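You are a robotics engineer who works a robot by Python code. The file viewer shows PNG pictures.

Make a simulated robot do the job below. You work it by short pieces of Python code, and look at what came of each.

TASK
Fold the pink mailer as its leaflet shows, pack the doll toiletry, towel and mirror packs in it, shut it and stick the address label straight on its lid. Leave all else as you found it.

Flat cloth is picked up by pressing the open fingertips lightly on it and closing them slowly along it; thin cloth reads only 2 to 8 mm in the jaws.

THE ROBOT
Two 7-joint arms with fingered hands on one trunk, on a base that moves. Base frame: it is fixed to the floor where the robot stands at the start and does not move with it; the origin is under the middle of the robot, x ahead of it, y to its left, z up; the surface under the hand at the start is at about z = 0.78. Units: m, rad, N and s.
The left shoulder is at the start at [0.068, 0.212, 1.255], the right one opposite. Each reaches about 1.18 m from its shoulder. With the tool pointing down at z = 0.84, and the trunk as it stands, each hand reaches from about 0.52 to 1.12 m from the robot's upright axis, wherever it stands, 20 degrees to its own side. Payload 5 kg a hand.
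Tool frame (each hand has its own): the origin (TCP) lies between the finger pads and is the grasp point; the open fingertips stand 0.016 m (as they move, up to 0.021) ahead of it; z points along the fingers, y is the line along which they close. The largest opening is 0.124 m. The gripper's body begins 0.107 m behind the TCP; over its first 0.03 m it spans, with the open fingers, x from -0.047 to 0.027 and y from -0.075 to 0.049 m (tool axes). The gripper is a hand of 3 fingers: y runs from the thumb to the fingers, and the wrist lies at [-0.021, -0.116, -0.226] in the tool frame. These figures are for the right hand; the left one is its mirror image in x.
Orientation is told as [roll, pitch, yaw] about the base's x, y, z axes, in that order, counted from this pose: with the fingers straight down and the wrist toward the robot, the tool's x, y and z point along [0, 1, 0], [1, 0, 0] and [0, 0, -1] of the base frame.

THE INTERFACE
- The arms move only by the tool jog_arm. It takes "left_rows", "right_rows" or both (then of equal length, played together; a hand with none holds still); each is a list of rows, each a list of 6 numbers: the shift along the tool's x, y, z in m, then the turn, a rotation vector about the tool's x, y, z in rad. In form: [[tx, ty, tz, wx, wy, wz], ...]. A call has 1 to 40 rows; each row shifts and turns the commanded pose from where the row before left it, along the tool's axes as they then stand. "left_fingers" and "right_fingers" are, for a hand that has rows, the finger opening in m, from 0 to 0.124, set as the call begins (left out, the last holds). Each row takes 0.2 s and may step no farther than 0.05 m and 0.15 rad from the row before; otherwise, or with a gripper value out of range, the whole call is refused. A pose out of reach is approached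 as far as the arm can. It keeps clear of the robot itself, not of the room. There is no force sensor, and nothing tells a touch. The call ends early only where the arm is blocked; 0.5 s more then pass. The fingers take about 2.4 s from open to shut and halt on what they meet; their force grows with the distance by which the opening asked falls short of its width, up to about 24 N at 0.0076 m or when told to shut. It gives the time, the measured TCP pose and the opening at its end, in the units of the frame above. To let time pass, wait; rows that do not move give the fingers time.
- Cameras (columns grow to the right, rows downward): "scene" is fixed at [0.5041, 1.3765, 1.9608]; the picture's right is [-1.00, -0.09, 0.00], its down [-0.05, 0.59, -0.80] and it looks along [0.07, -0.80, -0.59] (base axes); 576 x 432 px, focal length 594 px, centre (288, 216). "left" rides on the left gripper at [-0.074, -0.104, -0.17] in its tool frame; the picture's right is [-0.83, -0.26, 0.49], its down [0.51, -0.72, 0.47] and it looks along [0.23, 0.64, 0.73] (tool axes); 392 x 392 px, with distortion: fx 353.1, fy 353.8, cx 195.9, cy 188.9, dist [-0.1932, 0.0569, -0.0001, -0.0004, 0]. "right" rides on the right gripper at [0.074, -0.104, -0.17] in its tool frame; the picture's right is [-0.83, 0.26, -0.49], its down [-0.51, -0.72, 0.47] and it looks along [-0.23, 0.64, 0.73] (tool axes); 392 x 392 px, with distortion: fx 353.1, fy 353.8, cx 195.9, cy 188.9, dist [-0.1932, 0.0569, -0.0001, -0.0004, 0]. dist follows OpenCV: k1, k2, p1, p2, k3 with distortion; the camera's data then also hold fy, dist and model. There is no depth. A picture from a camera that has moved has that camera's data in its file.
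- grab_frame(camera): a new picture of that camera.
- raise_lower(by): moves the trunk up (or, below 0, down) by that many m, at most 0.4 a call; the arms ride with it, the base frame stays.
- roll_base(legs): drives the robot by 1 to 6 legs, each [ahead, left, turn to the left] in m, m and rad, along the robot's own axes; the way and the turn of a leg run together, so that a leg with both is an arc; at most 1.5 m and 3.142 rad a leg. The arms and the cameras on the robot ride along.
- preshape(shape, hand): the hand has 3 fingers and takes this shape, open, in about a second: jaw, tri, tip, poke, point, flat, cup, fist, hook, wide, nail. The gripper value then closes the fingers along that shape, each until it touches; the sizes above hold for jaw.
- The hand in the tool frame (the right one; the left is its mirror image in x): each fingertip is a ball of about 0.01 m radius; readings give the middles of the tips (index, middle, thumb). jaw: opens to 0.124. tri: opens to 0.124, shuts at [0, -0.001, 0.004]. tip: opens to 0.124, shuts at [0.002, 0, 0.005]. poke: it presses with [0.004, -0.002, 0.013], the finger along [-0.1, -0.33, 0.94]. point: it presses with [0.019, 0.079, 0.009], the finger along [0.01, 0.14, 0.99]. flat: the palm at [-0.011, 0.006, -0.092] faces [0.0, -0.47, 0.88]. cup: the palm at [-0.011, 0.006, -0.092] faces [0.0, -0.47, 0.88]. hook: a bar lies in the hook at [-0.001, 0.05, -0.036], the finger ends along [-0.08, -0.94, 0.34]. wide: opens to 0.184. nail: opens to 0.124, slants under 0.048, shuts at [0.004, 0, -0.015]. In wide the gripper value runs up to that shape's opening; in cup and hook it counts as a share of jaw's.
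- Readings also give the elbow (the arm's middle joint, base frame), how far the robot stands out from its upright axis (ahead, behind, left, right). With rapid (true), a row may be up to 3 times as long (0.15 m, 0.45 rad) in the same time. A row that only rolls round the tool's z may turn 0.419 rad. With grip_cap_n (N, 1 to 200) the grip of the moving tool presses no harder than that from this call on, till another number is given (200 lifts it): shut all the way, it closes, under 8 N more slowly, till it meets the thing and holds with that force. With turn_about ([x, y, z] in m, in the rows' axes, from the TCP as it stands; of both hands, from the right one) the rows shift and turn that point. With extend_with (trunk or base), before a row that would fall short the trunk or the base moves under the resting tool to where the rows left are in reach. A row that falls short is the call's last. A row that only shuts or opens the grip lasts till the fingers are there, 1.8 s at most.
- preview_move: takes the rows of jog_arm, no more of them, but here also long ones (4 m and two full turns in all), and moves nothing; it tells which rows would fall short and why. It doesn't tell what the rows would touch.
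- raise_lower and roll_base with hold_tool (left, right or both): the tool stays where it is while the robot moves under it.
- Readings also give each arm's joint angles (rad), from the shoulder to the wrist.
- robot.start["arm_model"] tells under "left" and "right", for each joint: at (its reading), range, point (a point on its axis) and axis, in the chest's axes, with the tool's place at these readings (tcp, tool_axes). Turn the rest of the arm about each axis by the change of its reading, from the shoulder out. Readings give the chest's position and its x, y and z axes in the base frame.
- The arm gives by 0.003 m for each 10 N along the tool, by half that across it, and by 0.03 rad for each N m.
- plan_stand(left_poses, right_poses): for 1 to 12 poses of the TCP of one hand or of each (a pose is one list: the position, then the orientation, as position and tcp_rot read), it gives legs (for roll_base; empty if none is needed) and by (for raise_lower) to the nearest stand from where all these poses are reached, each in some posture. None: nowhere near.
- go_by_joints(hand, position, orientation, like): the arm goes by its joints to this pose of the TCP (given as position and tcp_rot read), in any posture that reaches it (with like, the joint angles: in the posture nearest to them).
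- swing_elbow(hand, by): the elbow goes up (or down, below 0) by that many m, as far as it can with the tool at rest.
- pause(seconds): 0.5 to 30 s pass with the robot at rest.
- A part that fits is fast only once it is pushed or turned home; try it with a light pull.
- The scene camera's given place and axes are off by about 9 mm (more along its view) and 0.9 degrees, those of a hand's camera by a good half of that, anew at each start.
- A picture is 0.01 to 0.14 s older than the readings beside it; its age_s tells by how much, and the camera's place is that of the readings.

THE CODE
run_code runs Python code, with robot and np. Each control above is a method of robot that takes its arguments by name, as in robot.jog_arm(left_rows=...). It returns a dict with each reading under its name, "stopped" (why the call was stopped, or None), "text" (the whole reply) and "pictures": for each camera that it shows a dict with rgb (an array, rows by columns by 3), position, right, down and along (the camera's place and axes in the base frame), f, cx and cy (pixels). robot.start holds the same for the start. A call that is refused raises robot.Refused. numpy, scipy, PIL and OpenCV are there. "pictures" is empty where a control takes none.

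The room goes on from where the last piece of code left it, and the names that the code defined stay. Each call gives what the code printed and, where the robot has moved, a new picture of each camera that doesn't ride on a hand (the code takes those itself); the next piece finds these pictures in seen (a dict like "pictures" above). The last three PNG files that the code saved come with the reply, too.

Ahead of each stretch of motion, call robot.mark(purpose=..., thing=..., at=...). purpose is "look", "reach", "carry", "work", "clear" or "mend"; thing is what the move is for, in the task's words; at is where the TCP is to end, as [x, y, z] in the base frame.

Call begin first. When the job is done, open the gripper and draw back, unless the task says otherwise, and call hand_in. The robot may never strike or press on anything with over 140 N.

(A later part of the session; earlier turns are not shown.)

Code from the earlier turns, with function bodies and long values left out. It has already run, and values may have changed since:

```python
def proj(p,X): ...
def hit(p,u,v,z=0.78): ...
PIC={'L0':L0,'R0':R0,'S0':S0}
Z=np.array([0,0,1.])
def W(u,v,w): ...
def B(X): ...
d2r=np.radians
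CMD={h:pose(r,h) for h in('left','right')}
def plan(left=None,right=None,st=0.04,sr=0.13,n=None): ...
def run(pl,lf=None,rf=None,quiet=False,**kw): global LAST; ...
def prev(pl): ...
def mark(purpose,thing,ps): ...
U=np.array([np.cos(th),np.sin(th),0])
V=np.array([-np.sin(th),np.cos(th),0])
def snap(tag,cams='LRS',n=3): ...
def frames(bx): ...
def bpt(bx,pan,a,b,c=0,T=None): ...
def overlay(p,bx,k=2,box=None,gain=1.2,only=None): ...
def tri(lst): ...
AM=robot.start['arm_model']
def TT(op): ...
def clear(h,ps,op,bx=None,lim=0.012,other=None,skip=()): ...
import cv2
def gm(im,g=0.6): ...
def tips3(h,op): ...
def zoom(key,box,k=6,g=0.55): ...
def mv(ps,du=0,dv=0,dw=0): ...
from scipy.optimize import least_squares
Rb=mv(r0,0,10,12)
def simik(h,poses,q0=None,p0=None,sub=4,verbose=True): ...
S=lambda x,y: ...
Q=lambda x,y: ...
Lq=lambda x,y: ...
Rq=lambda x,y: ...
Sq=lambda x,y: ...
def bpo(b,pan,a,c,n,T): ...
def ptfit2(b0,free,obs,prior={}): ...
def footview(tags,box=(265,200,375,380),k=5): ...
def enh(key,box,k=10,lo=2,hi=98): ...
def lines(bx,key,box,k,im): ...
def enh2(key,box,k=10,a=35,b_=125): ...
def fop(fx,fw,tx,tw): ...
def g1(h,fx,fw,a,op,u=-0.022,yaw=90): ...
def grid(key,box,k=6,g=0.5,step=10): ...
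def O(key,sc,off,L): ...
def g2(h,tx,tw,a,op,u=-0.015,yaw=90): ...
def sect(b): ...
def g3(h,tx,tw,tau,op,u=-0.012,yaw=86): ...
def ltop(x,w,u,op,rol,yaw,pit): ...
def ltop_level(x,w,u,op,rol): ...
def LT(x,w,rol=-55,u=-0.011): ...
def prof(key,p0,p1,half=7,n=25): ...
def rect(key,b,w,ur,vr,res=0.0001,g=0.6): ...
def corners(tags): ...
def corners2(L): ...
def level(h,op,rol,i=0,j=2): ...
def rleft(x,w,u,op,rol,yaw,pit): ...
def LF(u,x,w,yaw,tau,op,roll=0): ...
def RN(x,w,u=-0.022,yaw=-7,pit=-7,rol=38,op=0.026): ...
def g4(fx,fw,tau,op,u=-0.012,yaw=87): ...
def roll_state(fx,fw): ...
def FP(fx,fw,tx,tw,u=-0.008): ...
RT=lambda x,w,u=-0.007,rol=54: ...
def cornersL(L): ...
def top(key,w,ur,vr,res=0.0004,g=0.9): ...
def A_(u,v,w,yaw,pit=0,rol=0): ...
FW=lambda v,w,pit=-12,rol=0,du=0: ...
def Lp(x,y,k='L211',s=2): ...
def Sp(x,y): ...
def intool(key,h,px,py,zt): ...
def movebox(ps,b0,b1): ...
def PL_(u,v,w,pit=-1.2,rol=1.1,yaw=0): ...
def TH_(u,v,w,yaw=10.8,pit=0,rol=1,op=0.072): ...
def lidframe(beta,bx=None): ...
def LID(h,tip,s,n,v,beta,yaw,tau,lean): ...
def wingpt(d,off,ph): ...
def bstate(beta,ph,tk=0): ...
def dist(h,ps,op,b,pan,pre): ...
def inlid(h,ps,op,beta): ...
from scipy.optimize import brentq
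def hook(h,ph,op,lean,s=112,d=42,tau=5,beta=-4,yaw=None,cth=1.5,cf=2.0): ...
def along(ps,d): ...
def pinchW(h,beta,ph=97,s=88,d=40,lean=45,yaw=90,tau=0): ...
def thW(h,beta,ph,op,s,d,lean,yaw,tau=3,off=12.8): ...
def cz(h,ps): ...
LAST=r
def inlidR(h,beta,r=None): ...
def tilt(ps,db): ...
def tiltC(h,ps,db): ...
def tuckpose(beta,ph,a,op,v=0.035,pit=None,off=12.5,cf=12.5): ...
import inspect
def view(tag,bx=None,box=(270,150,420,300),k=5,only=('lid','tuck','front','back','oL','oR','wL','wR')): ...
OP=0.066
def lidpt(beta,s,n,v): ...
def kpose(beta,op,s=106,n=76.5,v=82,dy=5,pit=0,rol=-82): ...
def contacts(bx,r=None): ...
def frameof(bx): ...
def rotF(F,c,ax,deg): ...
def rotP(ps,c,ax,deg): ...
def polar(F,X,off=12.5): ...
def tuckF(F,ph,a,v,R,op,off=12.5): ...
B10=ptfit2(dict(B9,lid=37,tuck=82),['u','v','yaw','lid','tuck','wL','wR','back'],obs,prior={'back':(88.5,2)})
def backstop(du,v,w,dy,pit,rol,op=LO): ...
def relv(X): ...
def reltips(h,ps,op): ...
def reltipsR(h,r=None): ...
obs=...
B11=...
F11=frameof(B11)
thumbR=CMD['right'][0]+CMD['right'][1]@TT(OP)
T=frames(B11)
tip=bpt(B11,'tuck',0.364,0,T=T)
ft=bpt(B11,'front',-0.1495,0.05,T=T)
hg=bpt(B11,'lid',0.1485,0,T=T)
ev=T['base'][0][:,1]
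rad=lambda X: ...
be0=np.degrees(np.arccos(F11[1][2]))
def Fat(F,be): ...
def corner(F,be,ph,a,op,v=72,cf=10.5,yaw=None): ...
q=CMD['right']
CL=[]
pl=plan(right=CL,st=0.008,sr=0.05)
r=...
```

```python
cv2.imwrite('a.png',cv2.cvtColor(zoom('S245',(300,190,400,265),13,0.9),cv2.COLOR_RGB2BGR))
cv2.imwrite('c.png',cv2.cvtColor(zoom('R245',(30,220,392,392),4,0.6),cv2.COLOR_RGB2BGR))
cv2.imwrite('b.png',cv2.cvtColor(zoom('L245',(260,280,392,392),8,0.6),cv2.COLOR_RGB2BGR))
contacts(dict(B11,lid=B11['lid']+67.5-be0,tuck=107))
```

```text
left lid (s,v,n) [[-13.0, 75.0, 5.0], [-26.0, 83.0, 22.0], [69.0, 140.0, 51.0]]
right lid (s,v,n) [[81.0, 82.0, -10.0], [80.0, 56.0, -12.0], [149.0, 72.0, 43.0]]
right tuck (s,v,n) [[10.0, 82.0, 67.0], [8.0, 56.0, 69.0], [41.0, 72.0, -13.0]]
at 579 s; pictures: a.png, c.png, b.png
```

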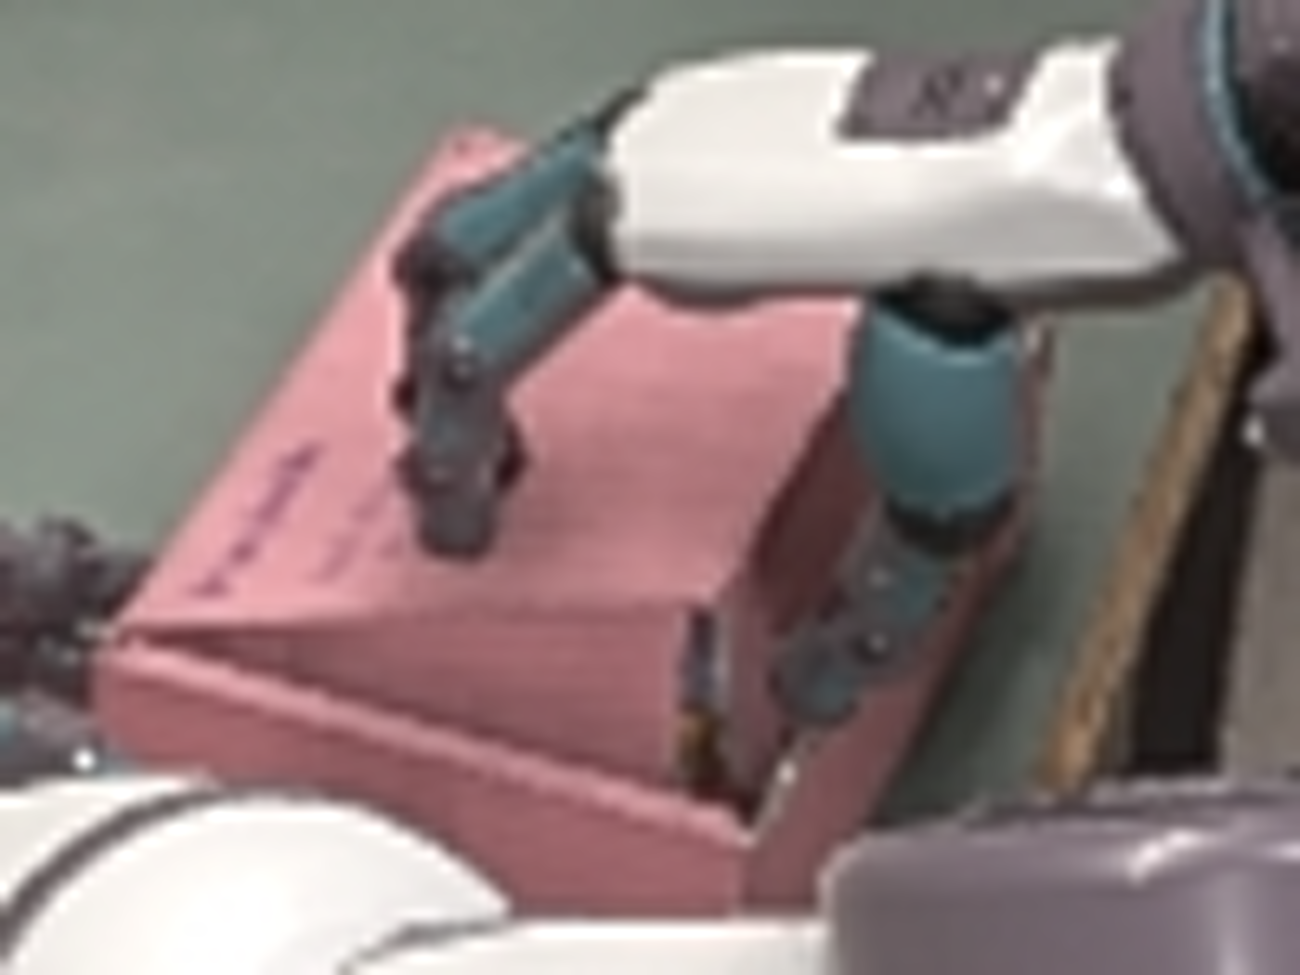

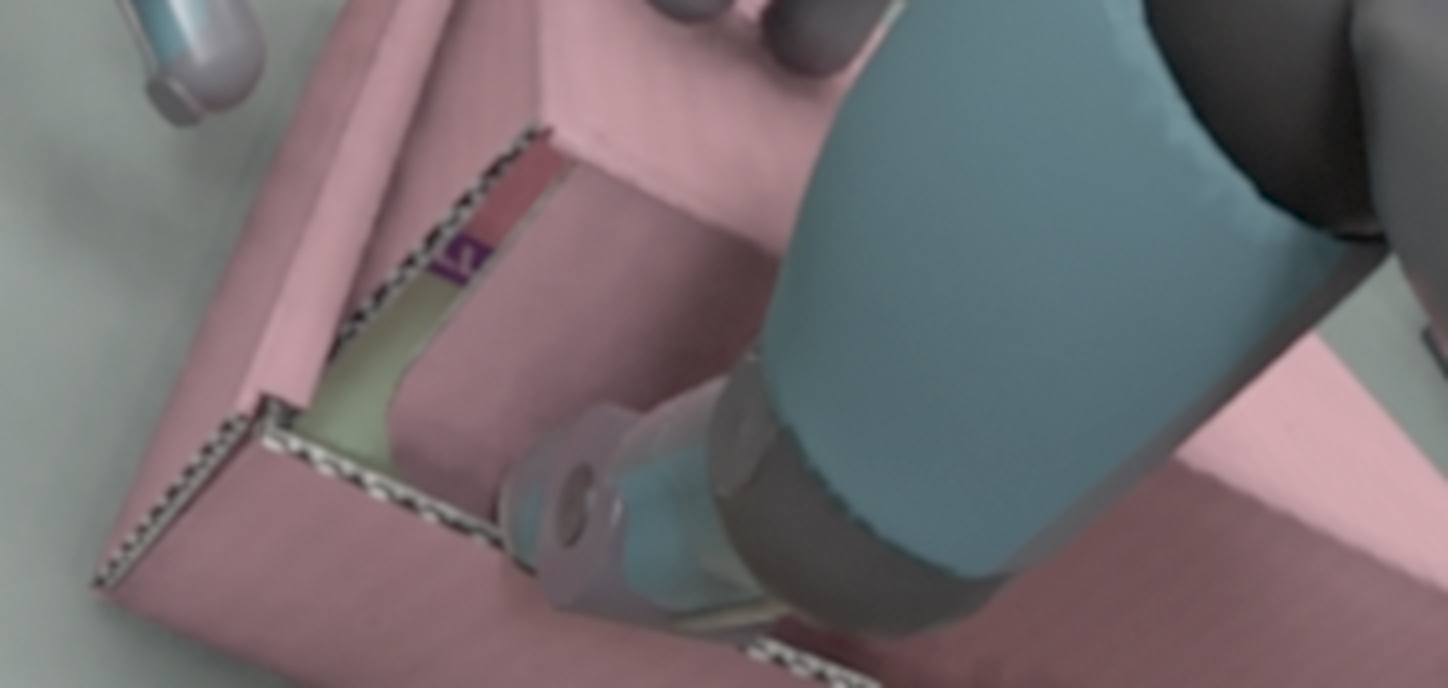

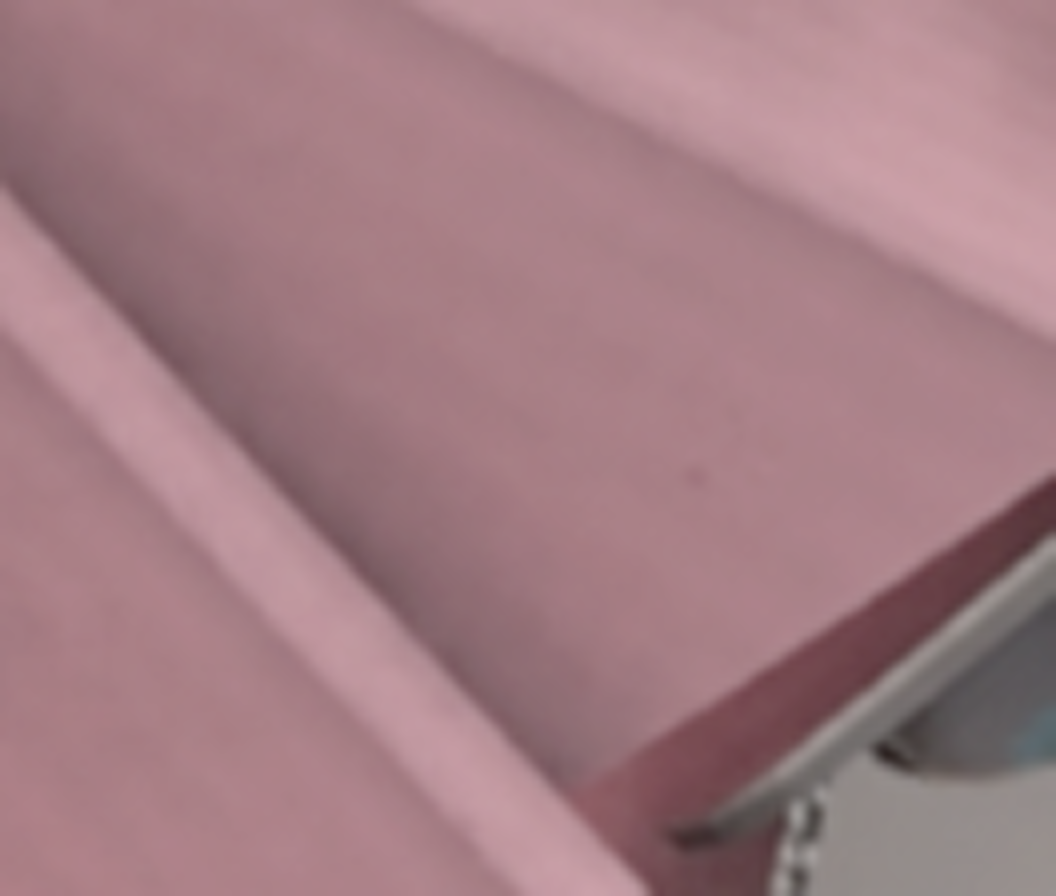

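```python
def pressF(F,be,s,op,wth,v=70,cf=8.5,yaw=None):
    G=Fat(F,be); yaw=yaw if yaw is not None else B11['yaw']; ft=tips3('right',op)[:2].mean(0)
    X=G[0]+(s*G[1]-cf*G[2]+v*G[3])/1000
    mk=lambda pp:(X-Rb(yaw,pp,0)@ft,Rb(yaw,pp,0))
    pit=brentq(lambda pp:B(mk(pp)[0]+mk(pp)[1]@TT(op))[2]-wth,-40,40); return mk(pit),pit
q=CMD['right']; G=Fat(F11,67.5); X=q[0]+q[1]@tips3('right',OP)[:2].mean(0)-G[0]; print([round(X@G[i]*1000,1) for i in (1,2,3)],B(q[0]+q[1]@TT(OP)))
s0=X@G[1]*1000; v0=X@G[3]*1000
CL=[]
for be,wth in [(72,0.0885),(78,0.089),(84,0.089),(90.5,0.089)]:
    ps,pit=pressF(F11,be,s0+(be-67.5)*0.1,OP,wth,v=v0); CL.append(ps); print(be,round(pit,1),reltips('right',ps,OP))
pl=plan(right=CL,st=0.008,sr=0.06); pl['left']=[CMD['left']]*len(pl['right']); print(len(pl['right']))
r=prev(pl)
if 'every row' in r['text']:
    mark('work','press the mailer lid shut',CL[-1])
    r=run(pl)
    snap('246'); view('246',dict(B11,lid=B11['lid']+90-be0,tuck=90))
    print(LAST['right_fingertips'])
```

```text
[np.float64(76.8), np.float64(-8.5), np.float64(68.5)] [-0.1518  0.0949  0.0895]
72 -12.5 [[10.0, 81.0, 106.0], [10.0, 56.0, 106.0], [-75.0, 70.0, 89.0]]
78 -7.1 [[6.0, 81.0, 99.0], [6.0, 56.0, 99.0], [-80.0, 70.0, 89.0]]
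84 -1.9 [[3.0, 81.0, 91.0], [4.0, 56.0, 91.0], [-83.0, 70.0, 89.0]]
90.5 4.0 [[1.0, 81.0, 82.0], [2.0, 56.0, 82.0], [-85.0, 70.0, 89.0]]
6
every row is in reach
left fingertips at the last pose, as now bent (base frame): [[0.562, -0.059, 0.844], [0.57, -0.053, 0.822], [0.494, 0.033, 0.832]]
right fingertips at the last pose, as now bent (base frame): [[0.474, -0.024, 0.861], [0.469, -0.049, 0.862], [0.39, -0.005, 0.868]]
t 581.6 stopped None
right [-0.1217  0.0932  0.0923] [-4.2  3.   0.2] err mm [0.5 0.2 2.8] deg 1.0 open 0.0659 elbow [-0.36 -0.28  0.55] q [-0.89, 2.45, 0.913, 2.012, 0.829, -1.025, 1.737]
   tips [[-0.0791, 0.0977, 0.0852], [-0.0817, 0.0741, 0.0847], [-0.1652, 0.0962, 0.0911]]
left [-0.0308  0.1274  0.0578] [-36.5  -2.1 -65.7] err mm [-5.5 -1.   2.2] deg 0.5 open 0.0943 elbow [-0.31  0.55  0.38] q [1.854, 0.312, -2.192, 0.991, 0.414, 0.845, 2.26]
   tips [[0.0095, 0.0872, 0.0651], [0.0155, 0.0946, 0.0444], [-0.0796, 0.1585, 0.0542]]
EXTRA ["left joints allow a turn about the tool's z of: [0.698, -0.698]", "right joints allow a turn about the tool's z of: [0.873, -0.873]"]
[[0.0076, 0.0425, 0.0049], [-0.0161, 0.0417, 0.0054], [-0.0002, -0.0435, 0.0035]]
at 582 s; pictures: scene, a.png, b.png
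```

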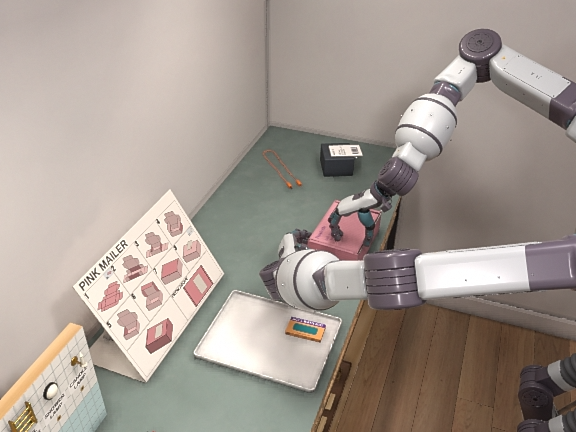

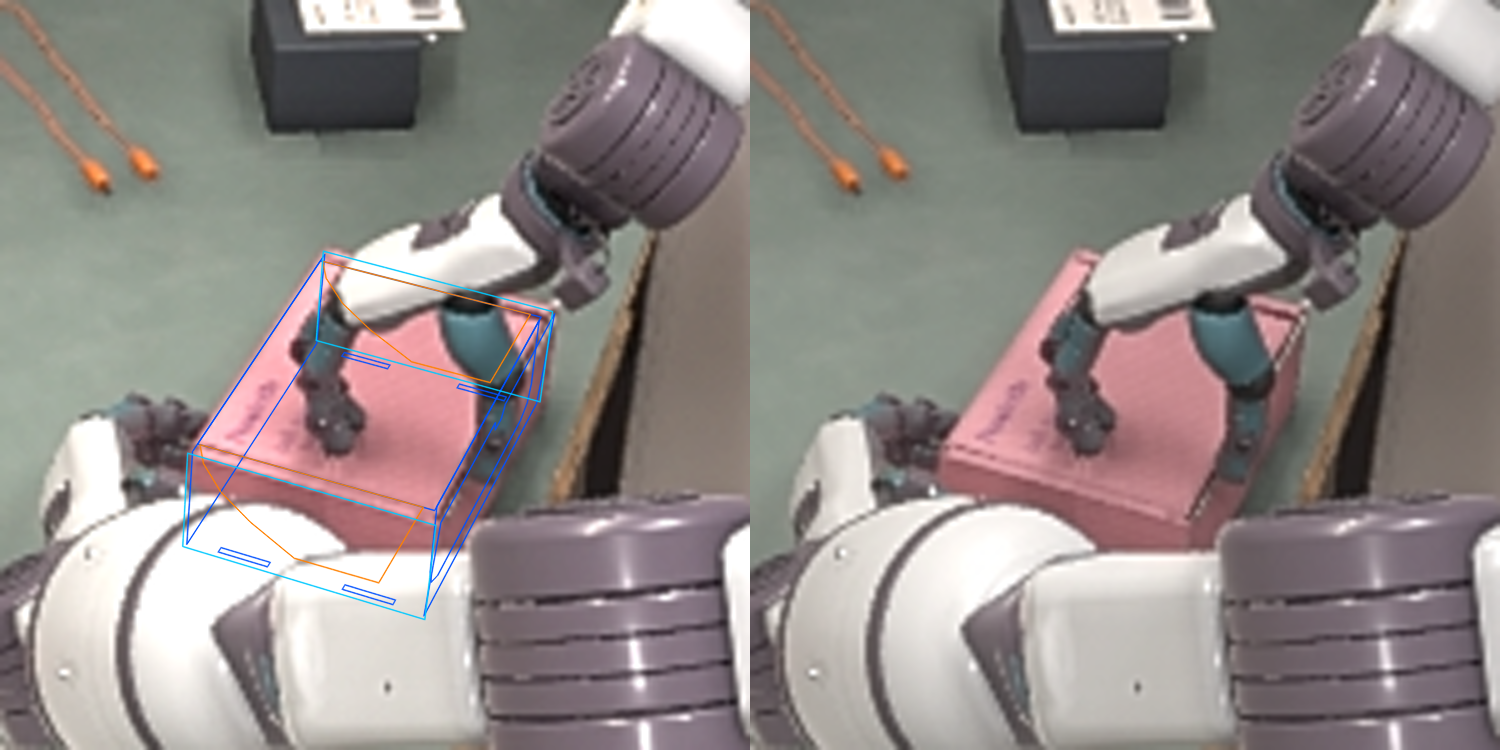

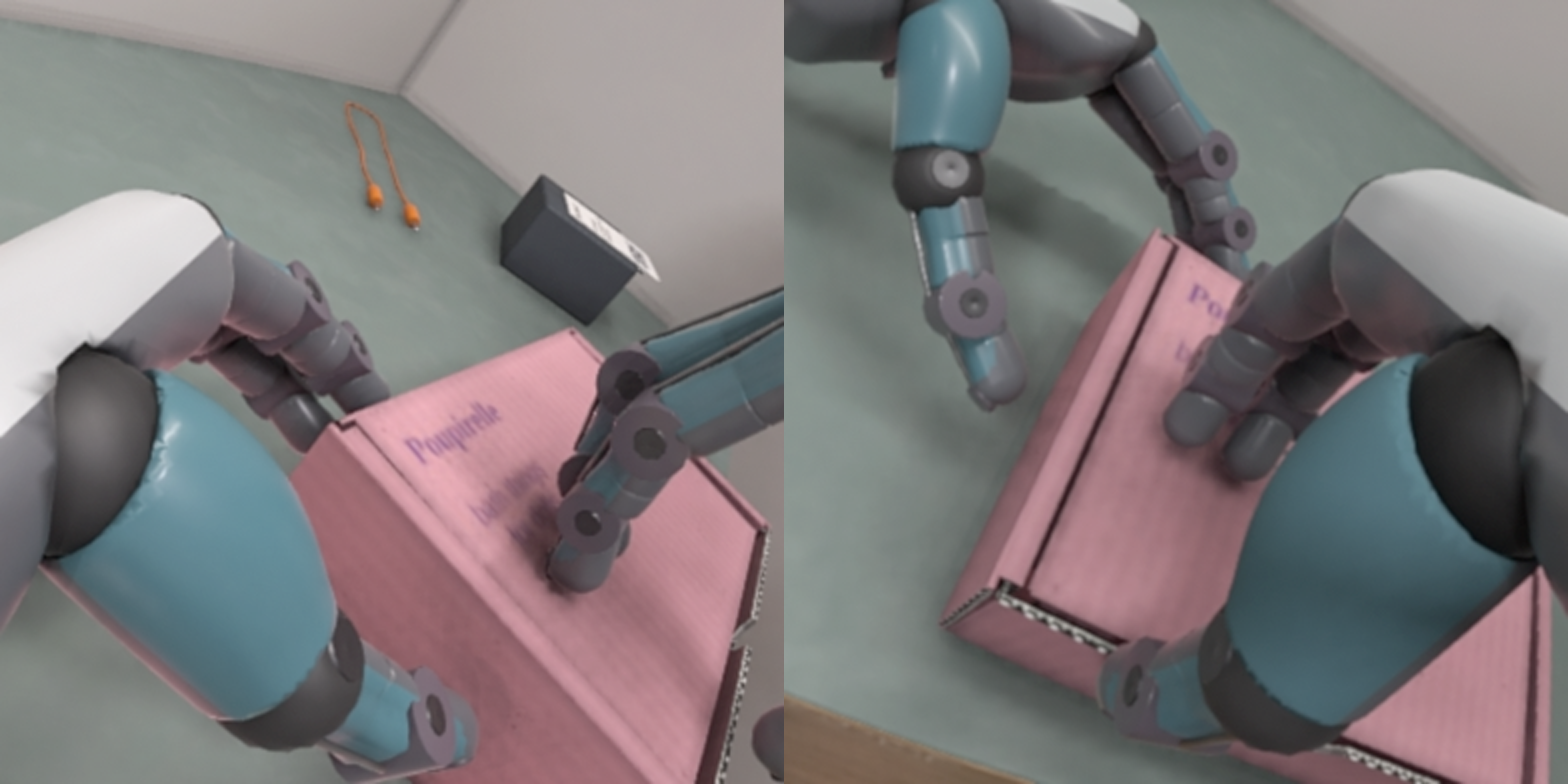

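```python
ks=[k for k in PIC if k[0] in 'LR']; print(len(ks))
# which stored pictures see the label stand and the leaflet best
lab=W(0.04,-0.425,0.073)
cand=[]
for k in ks:
    p=PIC[k]; d=lab-np.array(p['position']); z=d@np.array(p['along'])
    if z<0.05: continue
    px=proj(p,lab)
    if 40<px[0]<352 and 40<px[1]<352 and z/np.linalg.norm(d)>0.75: cand.append((round(np.linalg.norm(d),2),k,px.round(0).tolist()))
print(sorted(cand)[:20])
cv2.imwrite('a.png',cv2.cvtColor(np.hstack([zoom('L216',(0,0,392,392),2,0.9),zoom('L217',(0,0,392,392),2,0.9)]),cv2.COLOR_RGB2BGR))
cv2.imwrite('b.png',cv2.cvtColor(zoom('S246',(60,180,240,390),6,1.0),cv2.COLOR_RGB2BGR))
cv2.imwrite('c.png',cv2.cvtColor(np.hstack([zoom('S246',(310,130,375,185),12,1.2),zoom('L246',(235,70,345,170),7,1.0)[:660]]),cv2.COLOR_RGB2BGR))
```

```text
483
[(np.float64(0.45), 'R1', [169.0, 93.0]), (np.float64(0.46), 'R2', [326.0, 208.0]), (np.float64(0.67), 'L200', [185.0, 49.0]), (np.float64(0.7), 'L227', [167.0, 55.0]), (np.float64(0.7), 'L228', [168.0, 55.0]), (np.float64(0.72), 'L226', [179.0, 70.0]), (np.float64(0.73), 'L229', [151.0, 70.0]), (np.float64(0.73), 'L230', [166.0, 73.0]), (np.float64(0.73), 'L231', [180.0, 67.0]), (np.float64(0.73), 'L232', [179.0, 66.0]), (np.float64(0.73), 'L233', [179.0, 66.0]), (np.float64(0.73), 'L234', [178.0, 67.0]), (np.float64(0.73), 'L235', [178.0, 67.0]), (np.float64(0.73), 'L236', [179.0, 68.0]), (np.float64(0.73), 'L243', [305.0, 118.0]), (np.float64(0.73), 'L244', [305.0, 118.0]), (np.float64(0.73), 'L245', [306.0, 118.0]), (np.float64(0.73), 'L246', [305.0, 118.0]), (np.float64(0.74), 'L239', [331.0, 317.0]), (np.float64(0.74), 'L240', [331.0, 319.0])]
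at 582 s; pictures: a.png, b.png, c.png
```

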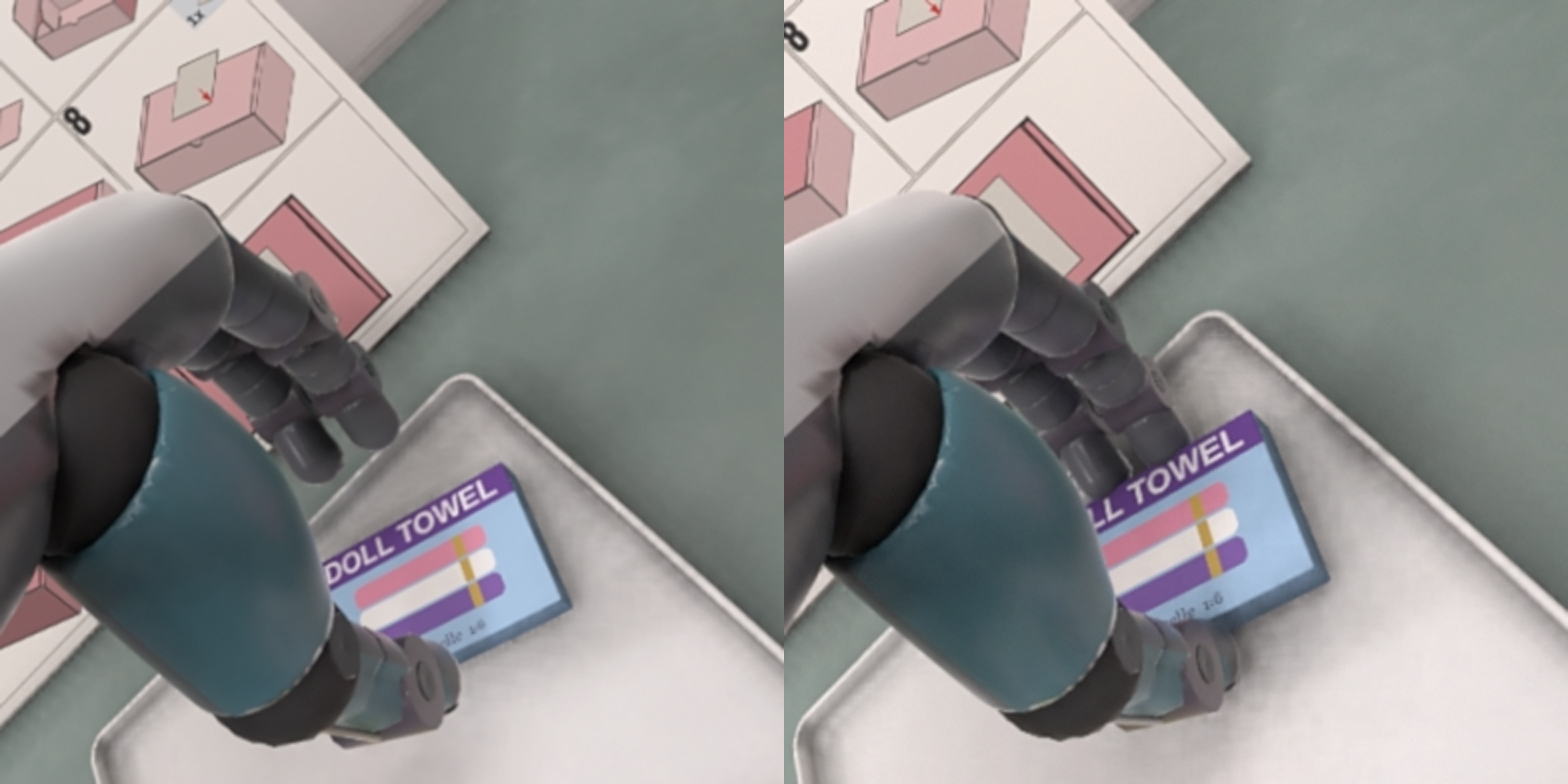

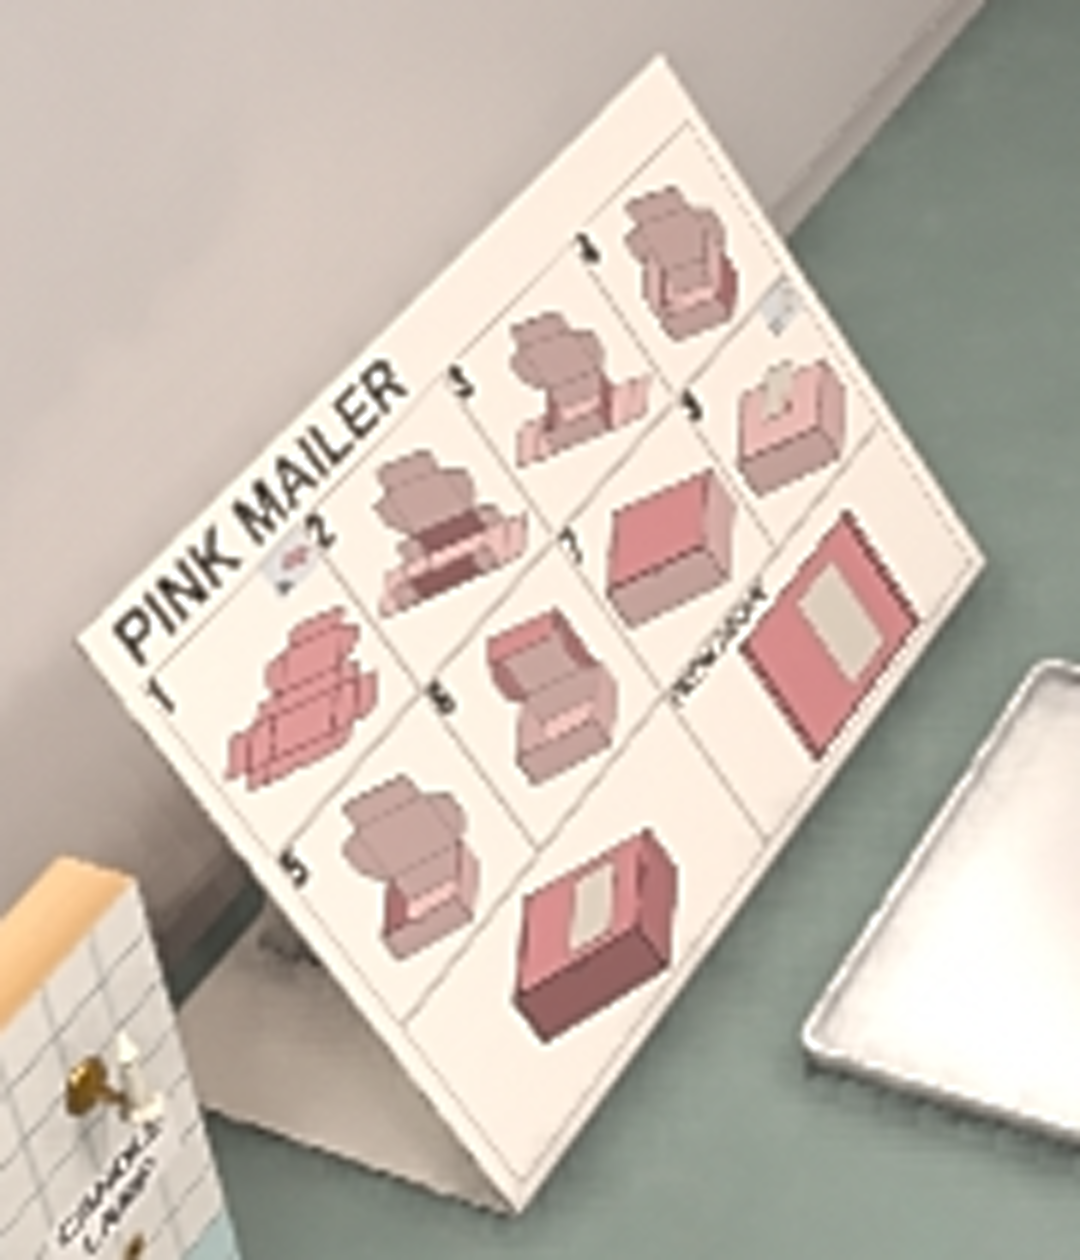

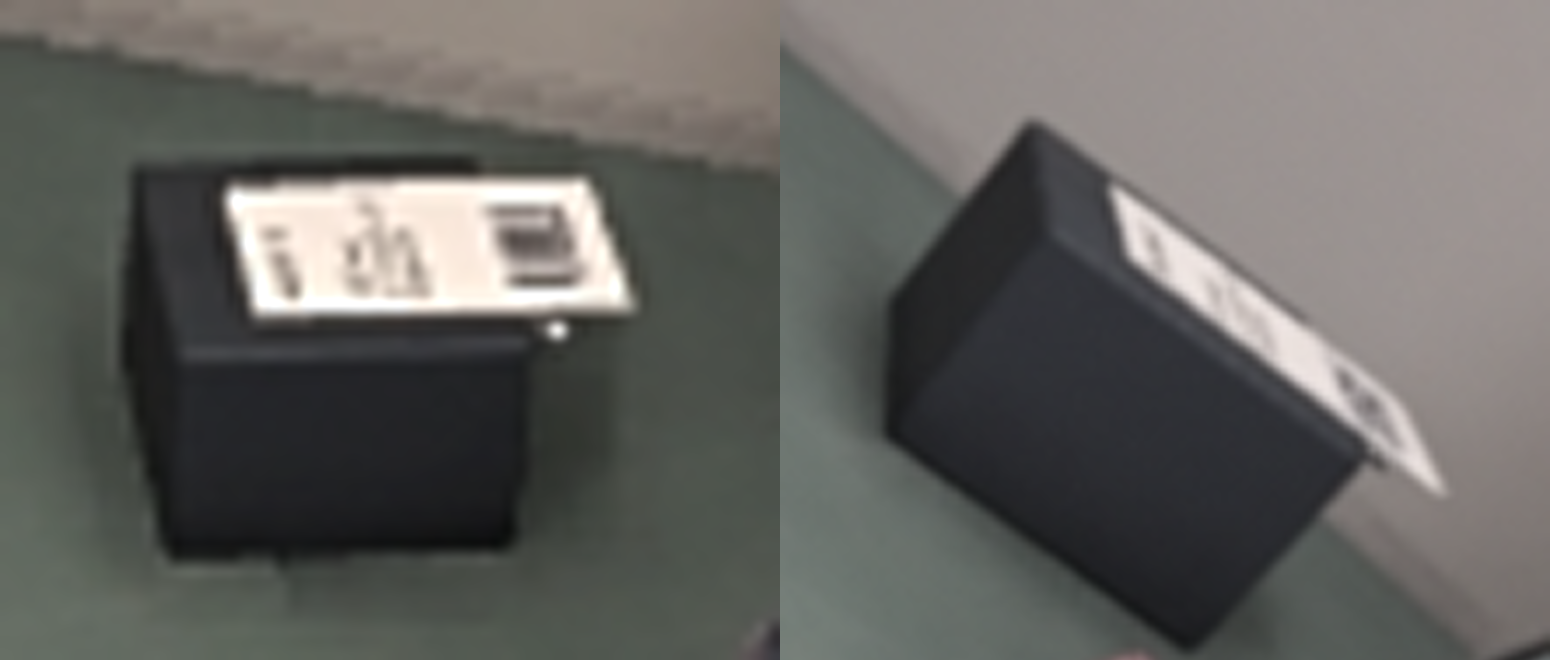

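```python
im=np.hstack([zoom('R1',(100,20,250,170),5,0.9),zoom('R2',(242,130,392,280),5,0.9)])
cv2.imwrite('a.png',cv2.cvtColor(im,cv2.COLOR_RGB2BGR))
# leaflet: homography from the scene picture's sheet corners
src=np.float32([[78,638],[660,55],[987,565],[517,1213]])/6+np.float32([60,180])-0.42
Wd,Hh=1400,1000
Hm=cv2.getPerspectiveTransform(src,np.float32([[0,0],[Wd,0],[Wd,Hh],[0,Hh]]))
acc=np.mean([PIC[k]['rgb'].astype(np.float32) for k in ('S240','S241','S242','S239','S238')],0).astype(np.uint8)
cv2.imwrite('b.png',cv2.cvtColor(cv2.warpPerspective(gm(acc,1.3),Hm,(Wd,Hh),flags=cv2.INTER_CUBIC),cv2.COLOR_RGB2BGR))
# pictures of hand cameras that show the top-view diagram whole
X=tri([(PIC['S246'],(60+835/6,180+630/6)),(PIC['R241'],((836-784)/2,65/2))]) if False else None
im=np.hstack([zoom('R241',(0,0,120,120),6,1.2),zoom('R242',(0,0,120,120),6,1.2)])
cv2.imwrite('c.png',cv2.cvtColor(im,cv2.COLOR_RGB2BGR))
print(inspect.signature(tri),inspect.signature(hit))
```

```text
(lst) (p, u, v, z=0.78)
at 582 s; pictures: a.png, b.png, c.png
```

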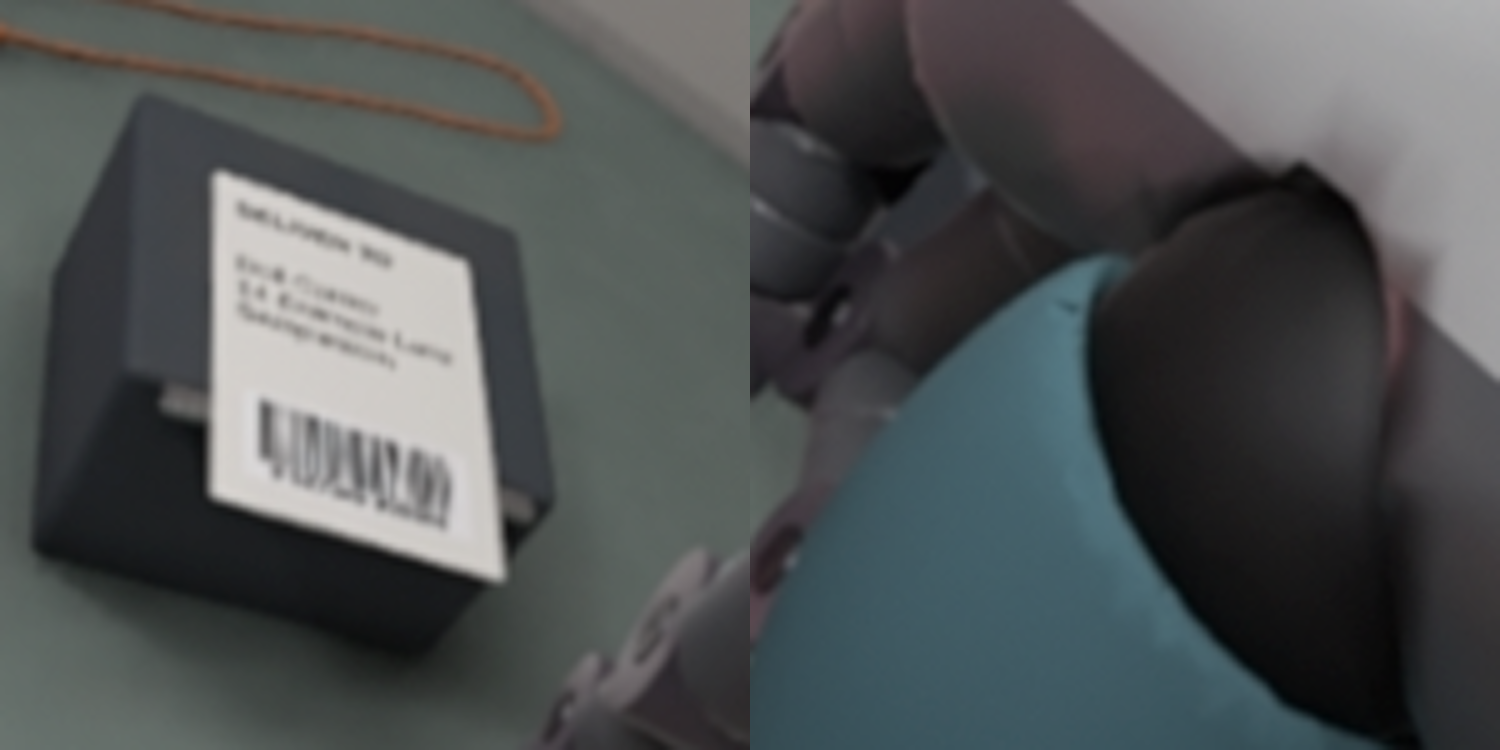

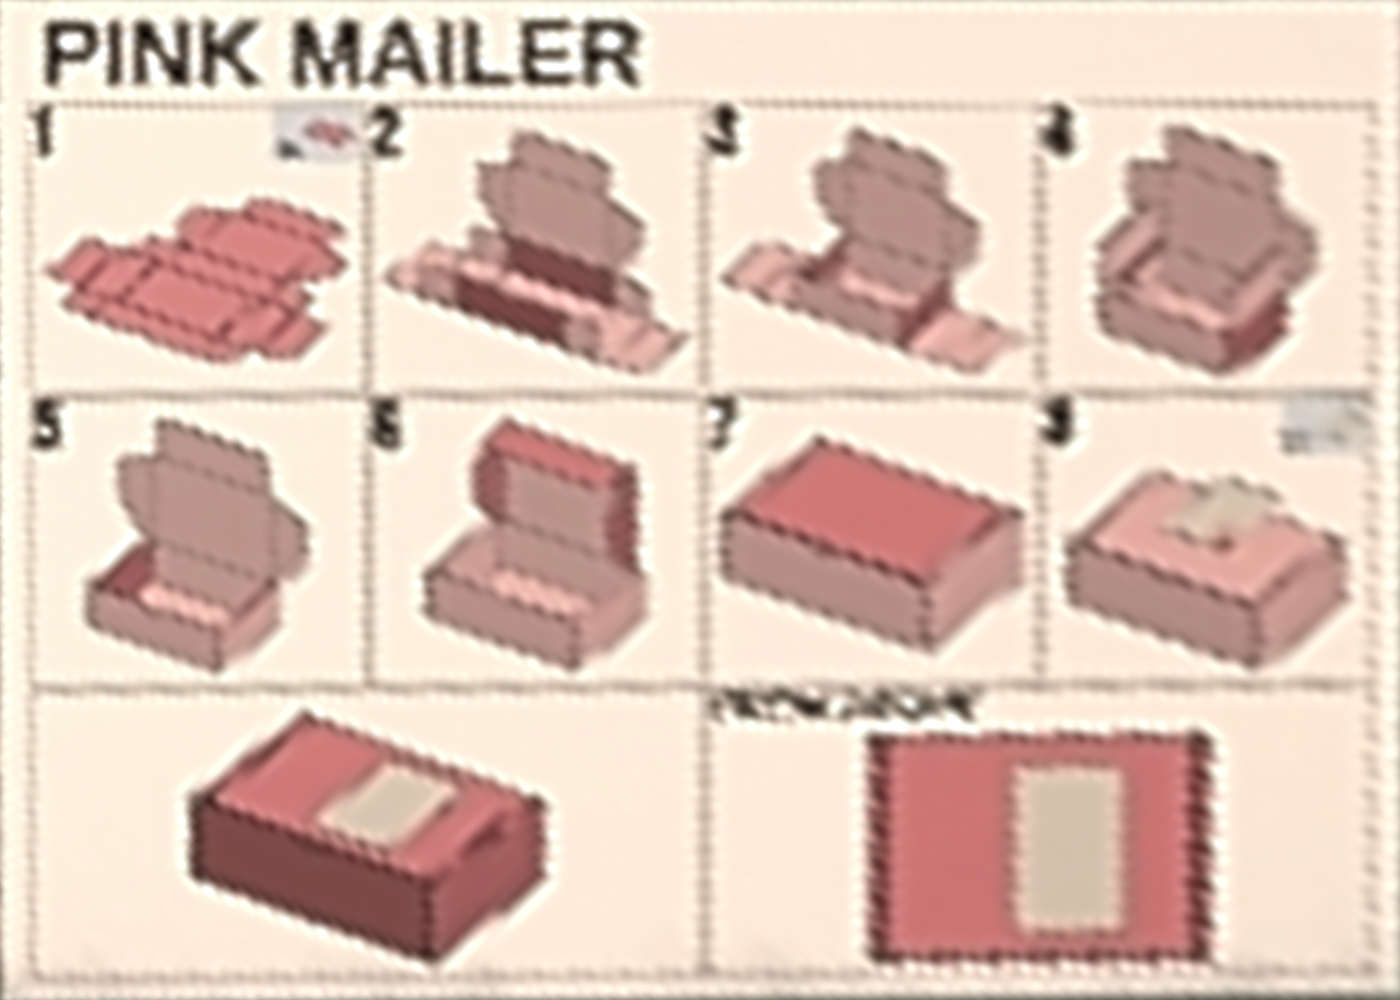

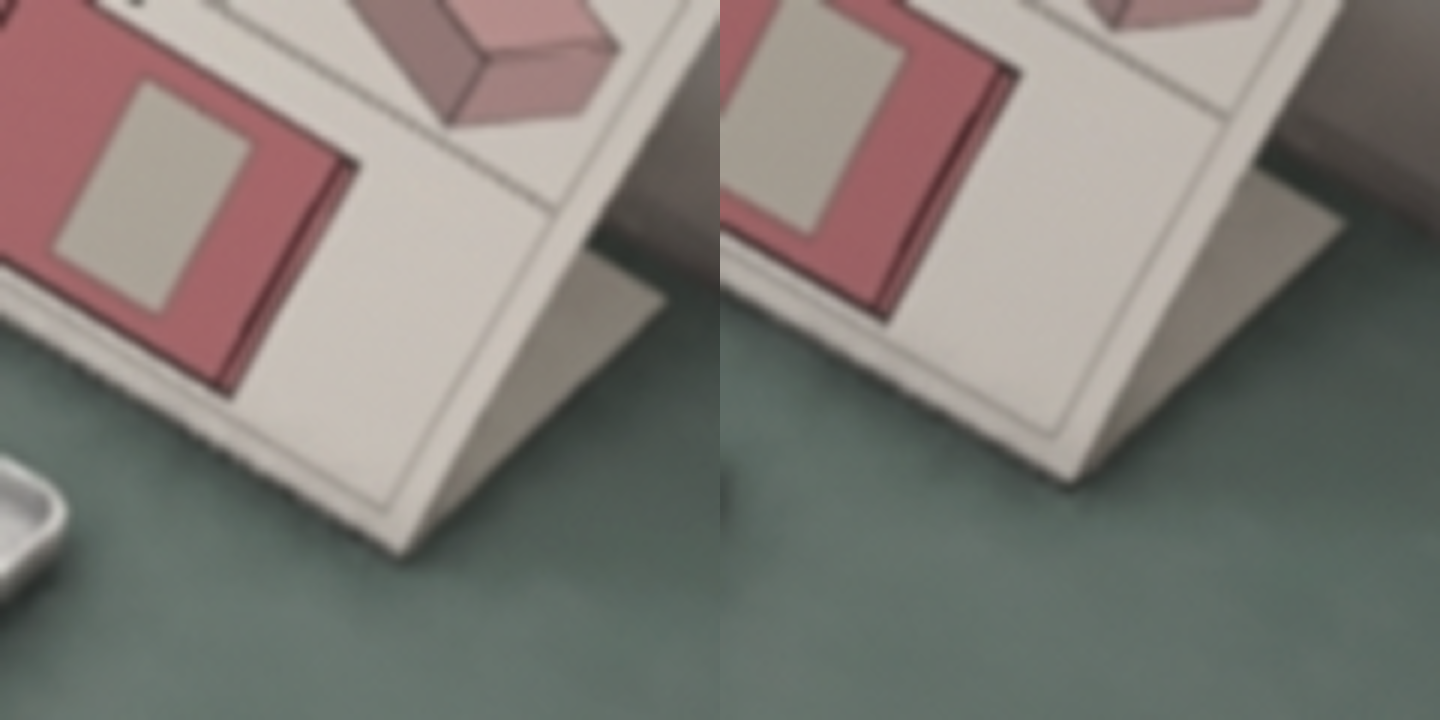

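```python
def tri2(lst):
    def f(X): return np.concatenate([proj(PIC[k],X)-np.array(px) for k,px in lst])
    s=least_squares(f,W(0.04,-0.42,0.07),x_scale=0.001); return B(s.x).round(4),f(s.x).round(1)
zs=lambda x,y:((x+0.5)/12-0.5+310,(y+0.5)/12-0.5+130)
zl=lambda x,y:((x-780+0.5)/7-0.5+235,(y+0.5)/7-0.5+70)
zr=lambda x,y:((x+0.5)/5-0.5+100,(y+0.5)/5-0.5+20)
P={'TL':[('S246',zs(255,318)),('L246',zl(1128,258)),('R1',zr(213,172))],
'TR':[('S246',zs(224,187)),('L246',zl(1110,185)),('R1',zr(468,264))],
'BL':[('S246',zs(637,308)),('L246',zl(1448,497)),('R1',zr(210,497))],
'BR':[('S246',zs(590,180)),('R1',zr(506,582))],
'stand far L top':[('S246',zs(180,352)),('L246',zl(1050,232)),('R1',zr(142,92))],
'stand near L top':[('S246',zs(528,345)),('L246',zl(1368,447)),('R1',zr(126,370))],
'stand near R top':[('S246',zs(478,160)),('R1',zr(556,497))],
'stand far R top':[('S246',zs(133,162)),('L246',zl(1033,120)),('R1',zr(518,228))],
'stand near L bot':[('S246',zs(517,548)),('L246',zl(1192,655)),('R1',zr(32,548))],
'lip L':[('S246',zs(560,330)),('L246',zl(1385,465)),('R1',zr(160,410))]}
LP={}
for n,l in P.items(): LP[n],e=tri2(l); print(n,LP[n],e)
ax=(LP['TL']+LP['TR']-LP['BL']-LP['BR'])[:2]/2; print('len',np.linalg.norm(ax),'yaw',np.degrees(np.arctan2(ax[1],ax[0])),'w',np.linalg.norm((LP['TL']-LP['TR'])[:2]),np.linalg.norm((LP['BL']-LP['BR'])[:2]))
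ax/=np.linalg.norm(ax); nb=(LP['BL']+LP['BR'])/2
for n in LP: print(n,((LP[n]-nb)[:2]@ax*1000).round(1),((LP[n]-nb)[:2]@np.array([-ax[1],ax[0]])*1000).round(1))
print(AM['right']['range'])
```

```text
TL [ 0.0781 -0.3669  0.0733] [ 0.8  0.5 -0.2 -0.3  0.1 -0.1]
TR [ 0.1091 -0.437   0.0737] [ 0.8  0.9 -0.2 -0.6  0.1  0.1]
BL [-0.0269 -0.4142  0.0737] [ 0.3  0.3 -0.   0.2  0.2 -0.2]
BR [ 0.0059 -0.4844  0.0727] [ 0.3  0.7  0.2 -0.2]
stand far L top [ 0.0932 -0.3379  0.0714] [ 0.7  1.2  0.  -0.8  0.1  0.1]
stand near L top [-0.0041 -0.3818  0.0729] [ 1.   0.5 -0.3  1.4  0.7 -0.9]
stand near R top [ 0.044  -0.4871  0.0732] [ 0.   0.1  0.  -0. ]
stand far R top [ 0.1415 -0.444   0.0726] [ 0.7  0.8 -0.1 -0.8 -0.   0.2]
stand near L bot [-0.0041 -0.3808  0.0011] [ 0.4  0.6 -0.1 -0.8 -0.2  0.3]
lip L [-0.0092 -0.3935  0.0719] [ 0.5  0.7 -0.   0.4  0.4 -0.4]
len 0.11436272338485123 yaw 24.458466863783567 w 0.076648613816559 0.07748470816877352
TL 114.8 38.3
TR 114.0 -38.3
BL -0.4 38.7
BR 0.4 -38.7
stand far L top 140.5 58.5
stand near L top 33.8 58.8
stand near R top 34.0 -57.0
stand far R top 140.6 -58.1
stand near L bot 34.2 59.7
lip L 24.3 50.3
[[-1.15192, 2.96706], [-0.40143, 2.56563], [-2.56563, 2.56563], [0.03491, 2.51327], [-2.86234, 2.86234], [-2.00713, 2.00713], [-3.00197, 3.00197]]
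at 582 s; pictures: none, as the robot has not moved
```

```python
LY=24.4; LN=np.array([nb[0],nb[1],0.0735]); lax=np.array([np.cos(d2r(LY)),np.sin(d2r(LY)),0])
def labpose(d,dw,mode,tiltd,dy=0):
    R=Rb(LY+dy+180,90-tiltd,0) if mode=='B' else Rb(LY+dy,-90+tiltd,0)
    p=LN+lax*d/1000+np.array([0,0,dw/1000]); return (W(*p)-R@np.array([0,0,0.004]),R)
cur=CMD['right']; up=mv(cur,0,0,45)
print(B(labpose(12,0,'B',10)[0]+labpose(12,0,'B',10)[1]@np.array([-0.021,-0.116,-0.226])))
print('A'); G=labpose(-30,15,'A',28); pl=plan(right=[up,G]); qs=simik('right',pl['right'][1::3]+[pl['right'][-1]])
for sgn in (1,-1):
    G=labpose(-30,8,'B',10)
    M=(W(-0.1,-0.2,0.16),Rb(sgn*90+10,0,sgn*(-40)))
    print('B',sgn,np.round(M[1][:,2]@np.array([U,V,Z]).T,2))
    pl=plan(right=[up,M,G]); qs=simik('right',pl['right'][1::3]+[pl['right'][-1]]); print(len(pl['right']))
```

```text
[-0.1962 -0.5105  0.2277]
A
0 [-2.  0.  1.] [-0.79  2.37  0.87  2.06  0.83 -0.98  1.69] dq 0.1 elbow [-0.4  -0.31  0.58] wrist [-0.23  0.04  0.36]
1 [  2. -13.   3.] [-0.82  2.08  0.81  2.09  0.39 -0.78  1.68] dq 0.43 elbow [-0.49 -0.4   0.53] wrist [-0.26 -0.09  0.32]
2 [  7. -26.   5.] [-0.97  1.82  0.9   1.98 -0.12 -0.47  1.83] dq 0.52 elbow [-0.59 -0.46  0.48] wrist [-0.28 -0.23  0.26]
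3 [ 12. -40.   5.] [-1.06  1.74  0.88  1.73 -1.41 -0.4   2.99] dq 1.29 elbow [-0.63 -0.47  0.46] wrist [-0.29 -0.37  0.2 ]
4 [ 18. -53.   3.] [-1.82  1.78  1.64  1.35 -2.15 -0.71  3.63] dq 0.76 elbow [-0.64 -0.46  0.4 ] wrist [-0.28 -0.5   0.14]
5 [ 24. -62.  -0.] [-1.78  1.92  1.53  0.94 -2.21 -1.08  3.81] dq 0.41 elbow [-0.59 -0.44  0.36] wrist [-0.26 -0.59  0.1 ]
B 1 [ 0.63  0.11 -0.77]
0 [ 2.  2. -2.] [-0.78  2.41  0.87  2.05  0.88 -0.97  1.59] dq 0.14 elbow [-0.39 -0.3   0.59] wrist [-0.23  0.06  0.37]
1 [22. -4. -9.] [-0.7   2.26  0.75  2.09  0.67 -0.74  1.29] dq 0.3 elbow [-0.44 -0.35  0.59] wrist [-0.24 -0.02  0.36]
2 [ 44.  -8. -17.] [-0.59  2.14  0.59  2.07  0.55 -0.44  0.95] dq 0.35 elbow [-0.49 -0.39  0.59] wrist [-0.25 -0.11  0.35]
3 [ 65.  -7. -27.] [-0.43  2.11  0.35  1.99  0.46 -0.06  0.66] dq 0.38 elbow [-0.53 -0.4   0.62] wrist [-0.24 -0.2   0.35]
4 [ 86.  -4. -35.] [-0.35  2.1   0.2   1.85  0.27  0.32  0.47] dq 0.38 elbow [-0.54 -0.41  0.63] wrist [-0.22 -0.28  0.35]
5 [104.   6. -43.] [-0.36  2.07  0.18  1.71  0.08  0.56  0.26] dq 0.24 elbow [-0.55 -0.41  0.62] wrist [-0.21 -0.35  0.35]
6 [115.  23. -49.] [-0.37  2.04  0.18  1.65 -0.11  0.55  0.01] dq 0.25 elbow [-0.56 -0.42  0.61] wrist [-0.21 -0.38  0.34]
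7 [125.  41. -52.] [-0.42  1.99  0.21  1.59 -0.28  0.51 -0.27] dq 0.28 elbow [-0.57 -0.43  0.58] wrist [-0.21 -0.42  0.32]
8 [139.  60. -51.] [-0.53  1.91  0.32  1.5  -0.42  0.47 -0.61] dq 0.34 elbow [-0.58 -0.45  0.55] wrist [-0.22 -0.46  0.29]
9 [174.  77. -27.] [-0.78  1.84  0.57  1.36 -0.42  0.44 -1.08] dq 0.47 elbow [-0.59 -0.46  0.5 ] wrist [-0.23 -0.51  0.25]
10 [-156.   80.    0.] [-0.9   1.83  0.68  1.3  -0.37  0.44 -1.28] dq 0.2 elbow [-0.59 -0.46  0.48] wrist [-0.23 -0.53  0.24]
30
B -1 [ 0.63  0.11 -0.77]
0 [-9.  2.  2.] [-0.8   2.39  0.91  2.06  0.88 -1.05  1.78] dq 0.09 elbow [-0.39 -0.3   0.58] wrist [-0.23  0.06  0.37]
1 [-29.  -3.  12.] [-0.83  2.22  0.91  2.13  0.68 -1.16  2.12] dq 0.34 elbow [-0.44 -0.36  0.55] wrist [-0.26 -0.    0.35]
2 [-49.  -5.  23.] [-0.88  2.09  0.93  2.16  0.55 -1.26  2.42] dq 0.3 elbow [-0.49 -0.4   0.52] wrist [-0.28 -0.05  0.34]
3 [-69.  -3.  34.] [-0.93  1.99  0.96  2.15  0.48 -1.36  2.72] dq 0.29 elbow [-0.52 -0.42  0.5 ] wrist [-0.28 -0.09  0.33]
4 [-83.   8.  42.] [-0.98  1.89  1.03  2.08  0.54 -1.28  2.92] dq 0.2 elbow [-0.56 -0.44  0.49] wrist [-0.27 -0.16  0.32]
5 [-91.  29.  45.] [-1.03  1.77  1.11  1.93  0.75 -0.97  2.96] dq 0.31 elbow [-0.61 -0.46  0.47] wrist [-0.25 -0.26  0.32]
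6 [-100.   49.   44.] [-1.01  1.73  1.05  1.73  1.12 -0.66  2.89] dq 0.37 elbow [-0.63 -0.47  0.47] wrist [-0.24 -0.36  0.3 ]
7 [-116.   69.   35.] [-1.05  1.74  1.01  1.49  1.86 -0.46  2.46] dq 0.74 elbow [-0.63 -0.47  0.47] wrist [-0.24 -0.46  0.27]
8 [-156.   80.    0.] [-1.1   1.79  0.97  1.3   2.56 -0.48  2.  ] dq 0.7 elbow [-0.61 -0.46  0.46] wrist [-0.23 -0.53  0.24]
25
at 582 s; pictures: none, as the robot has not moved
```

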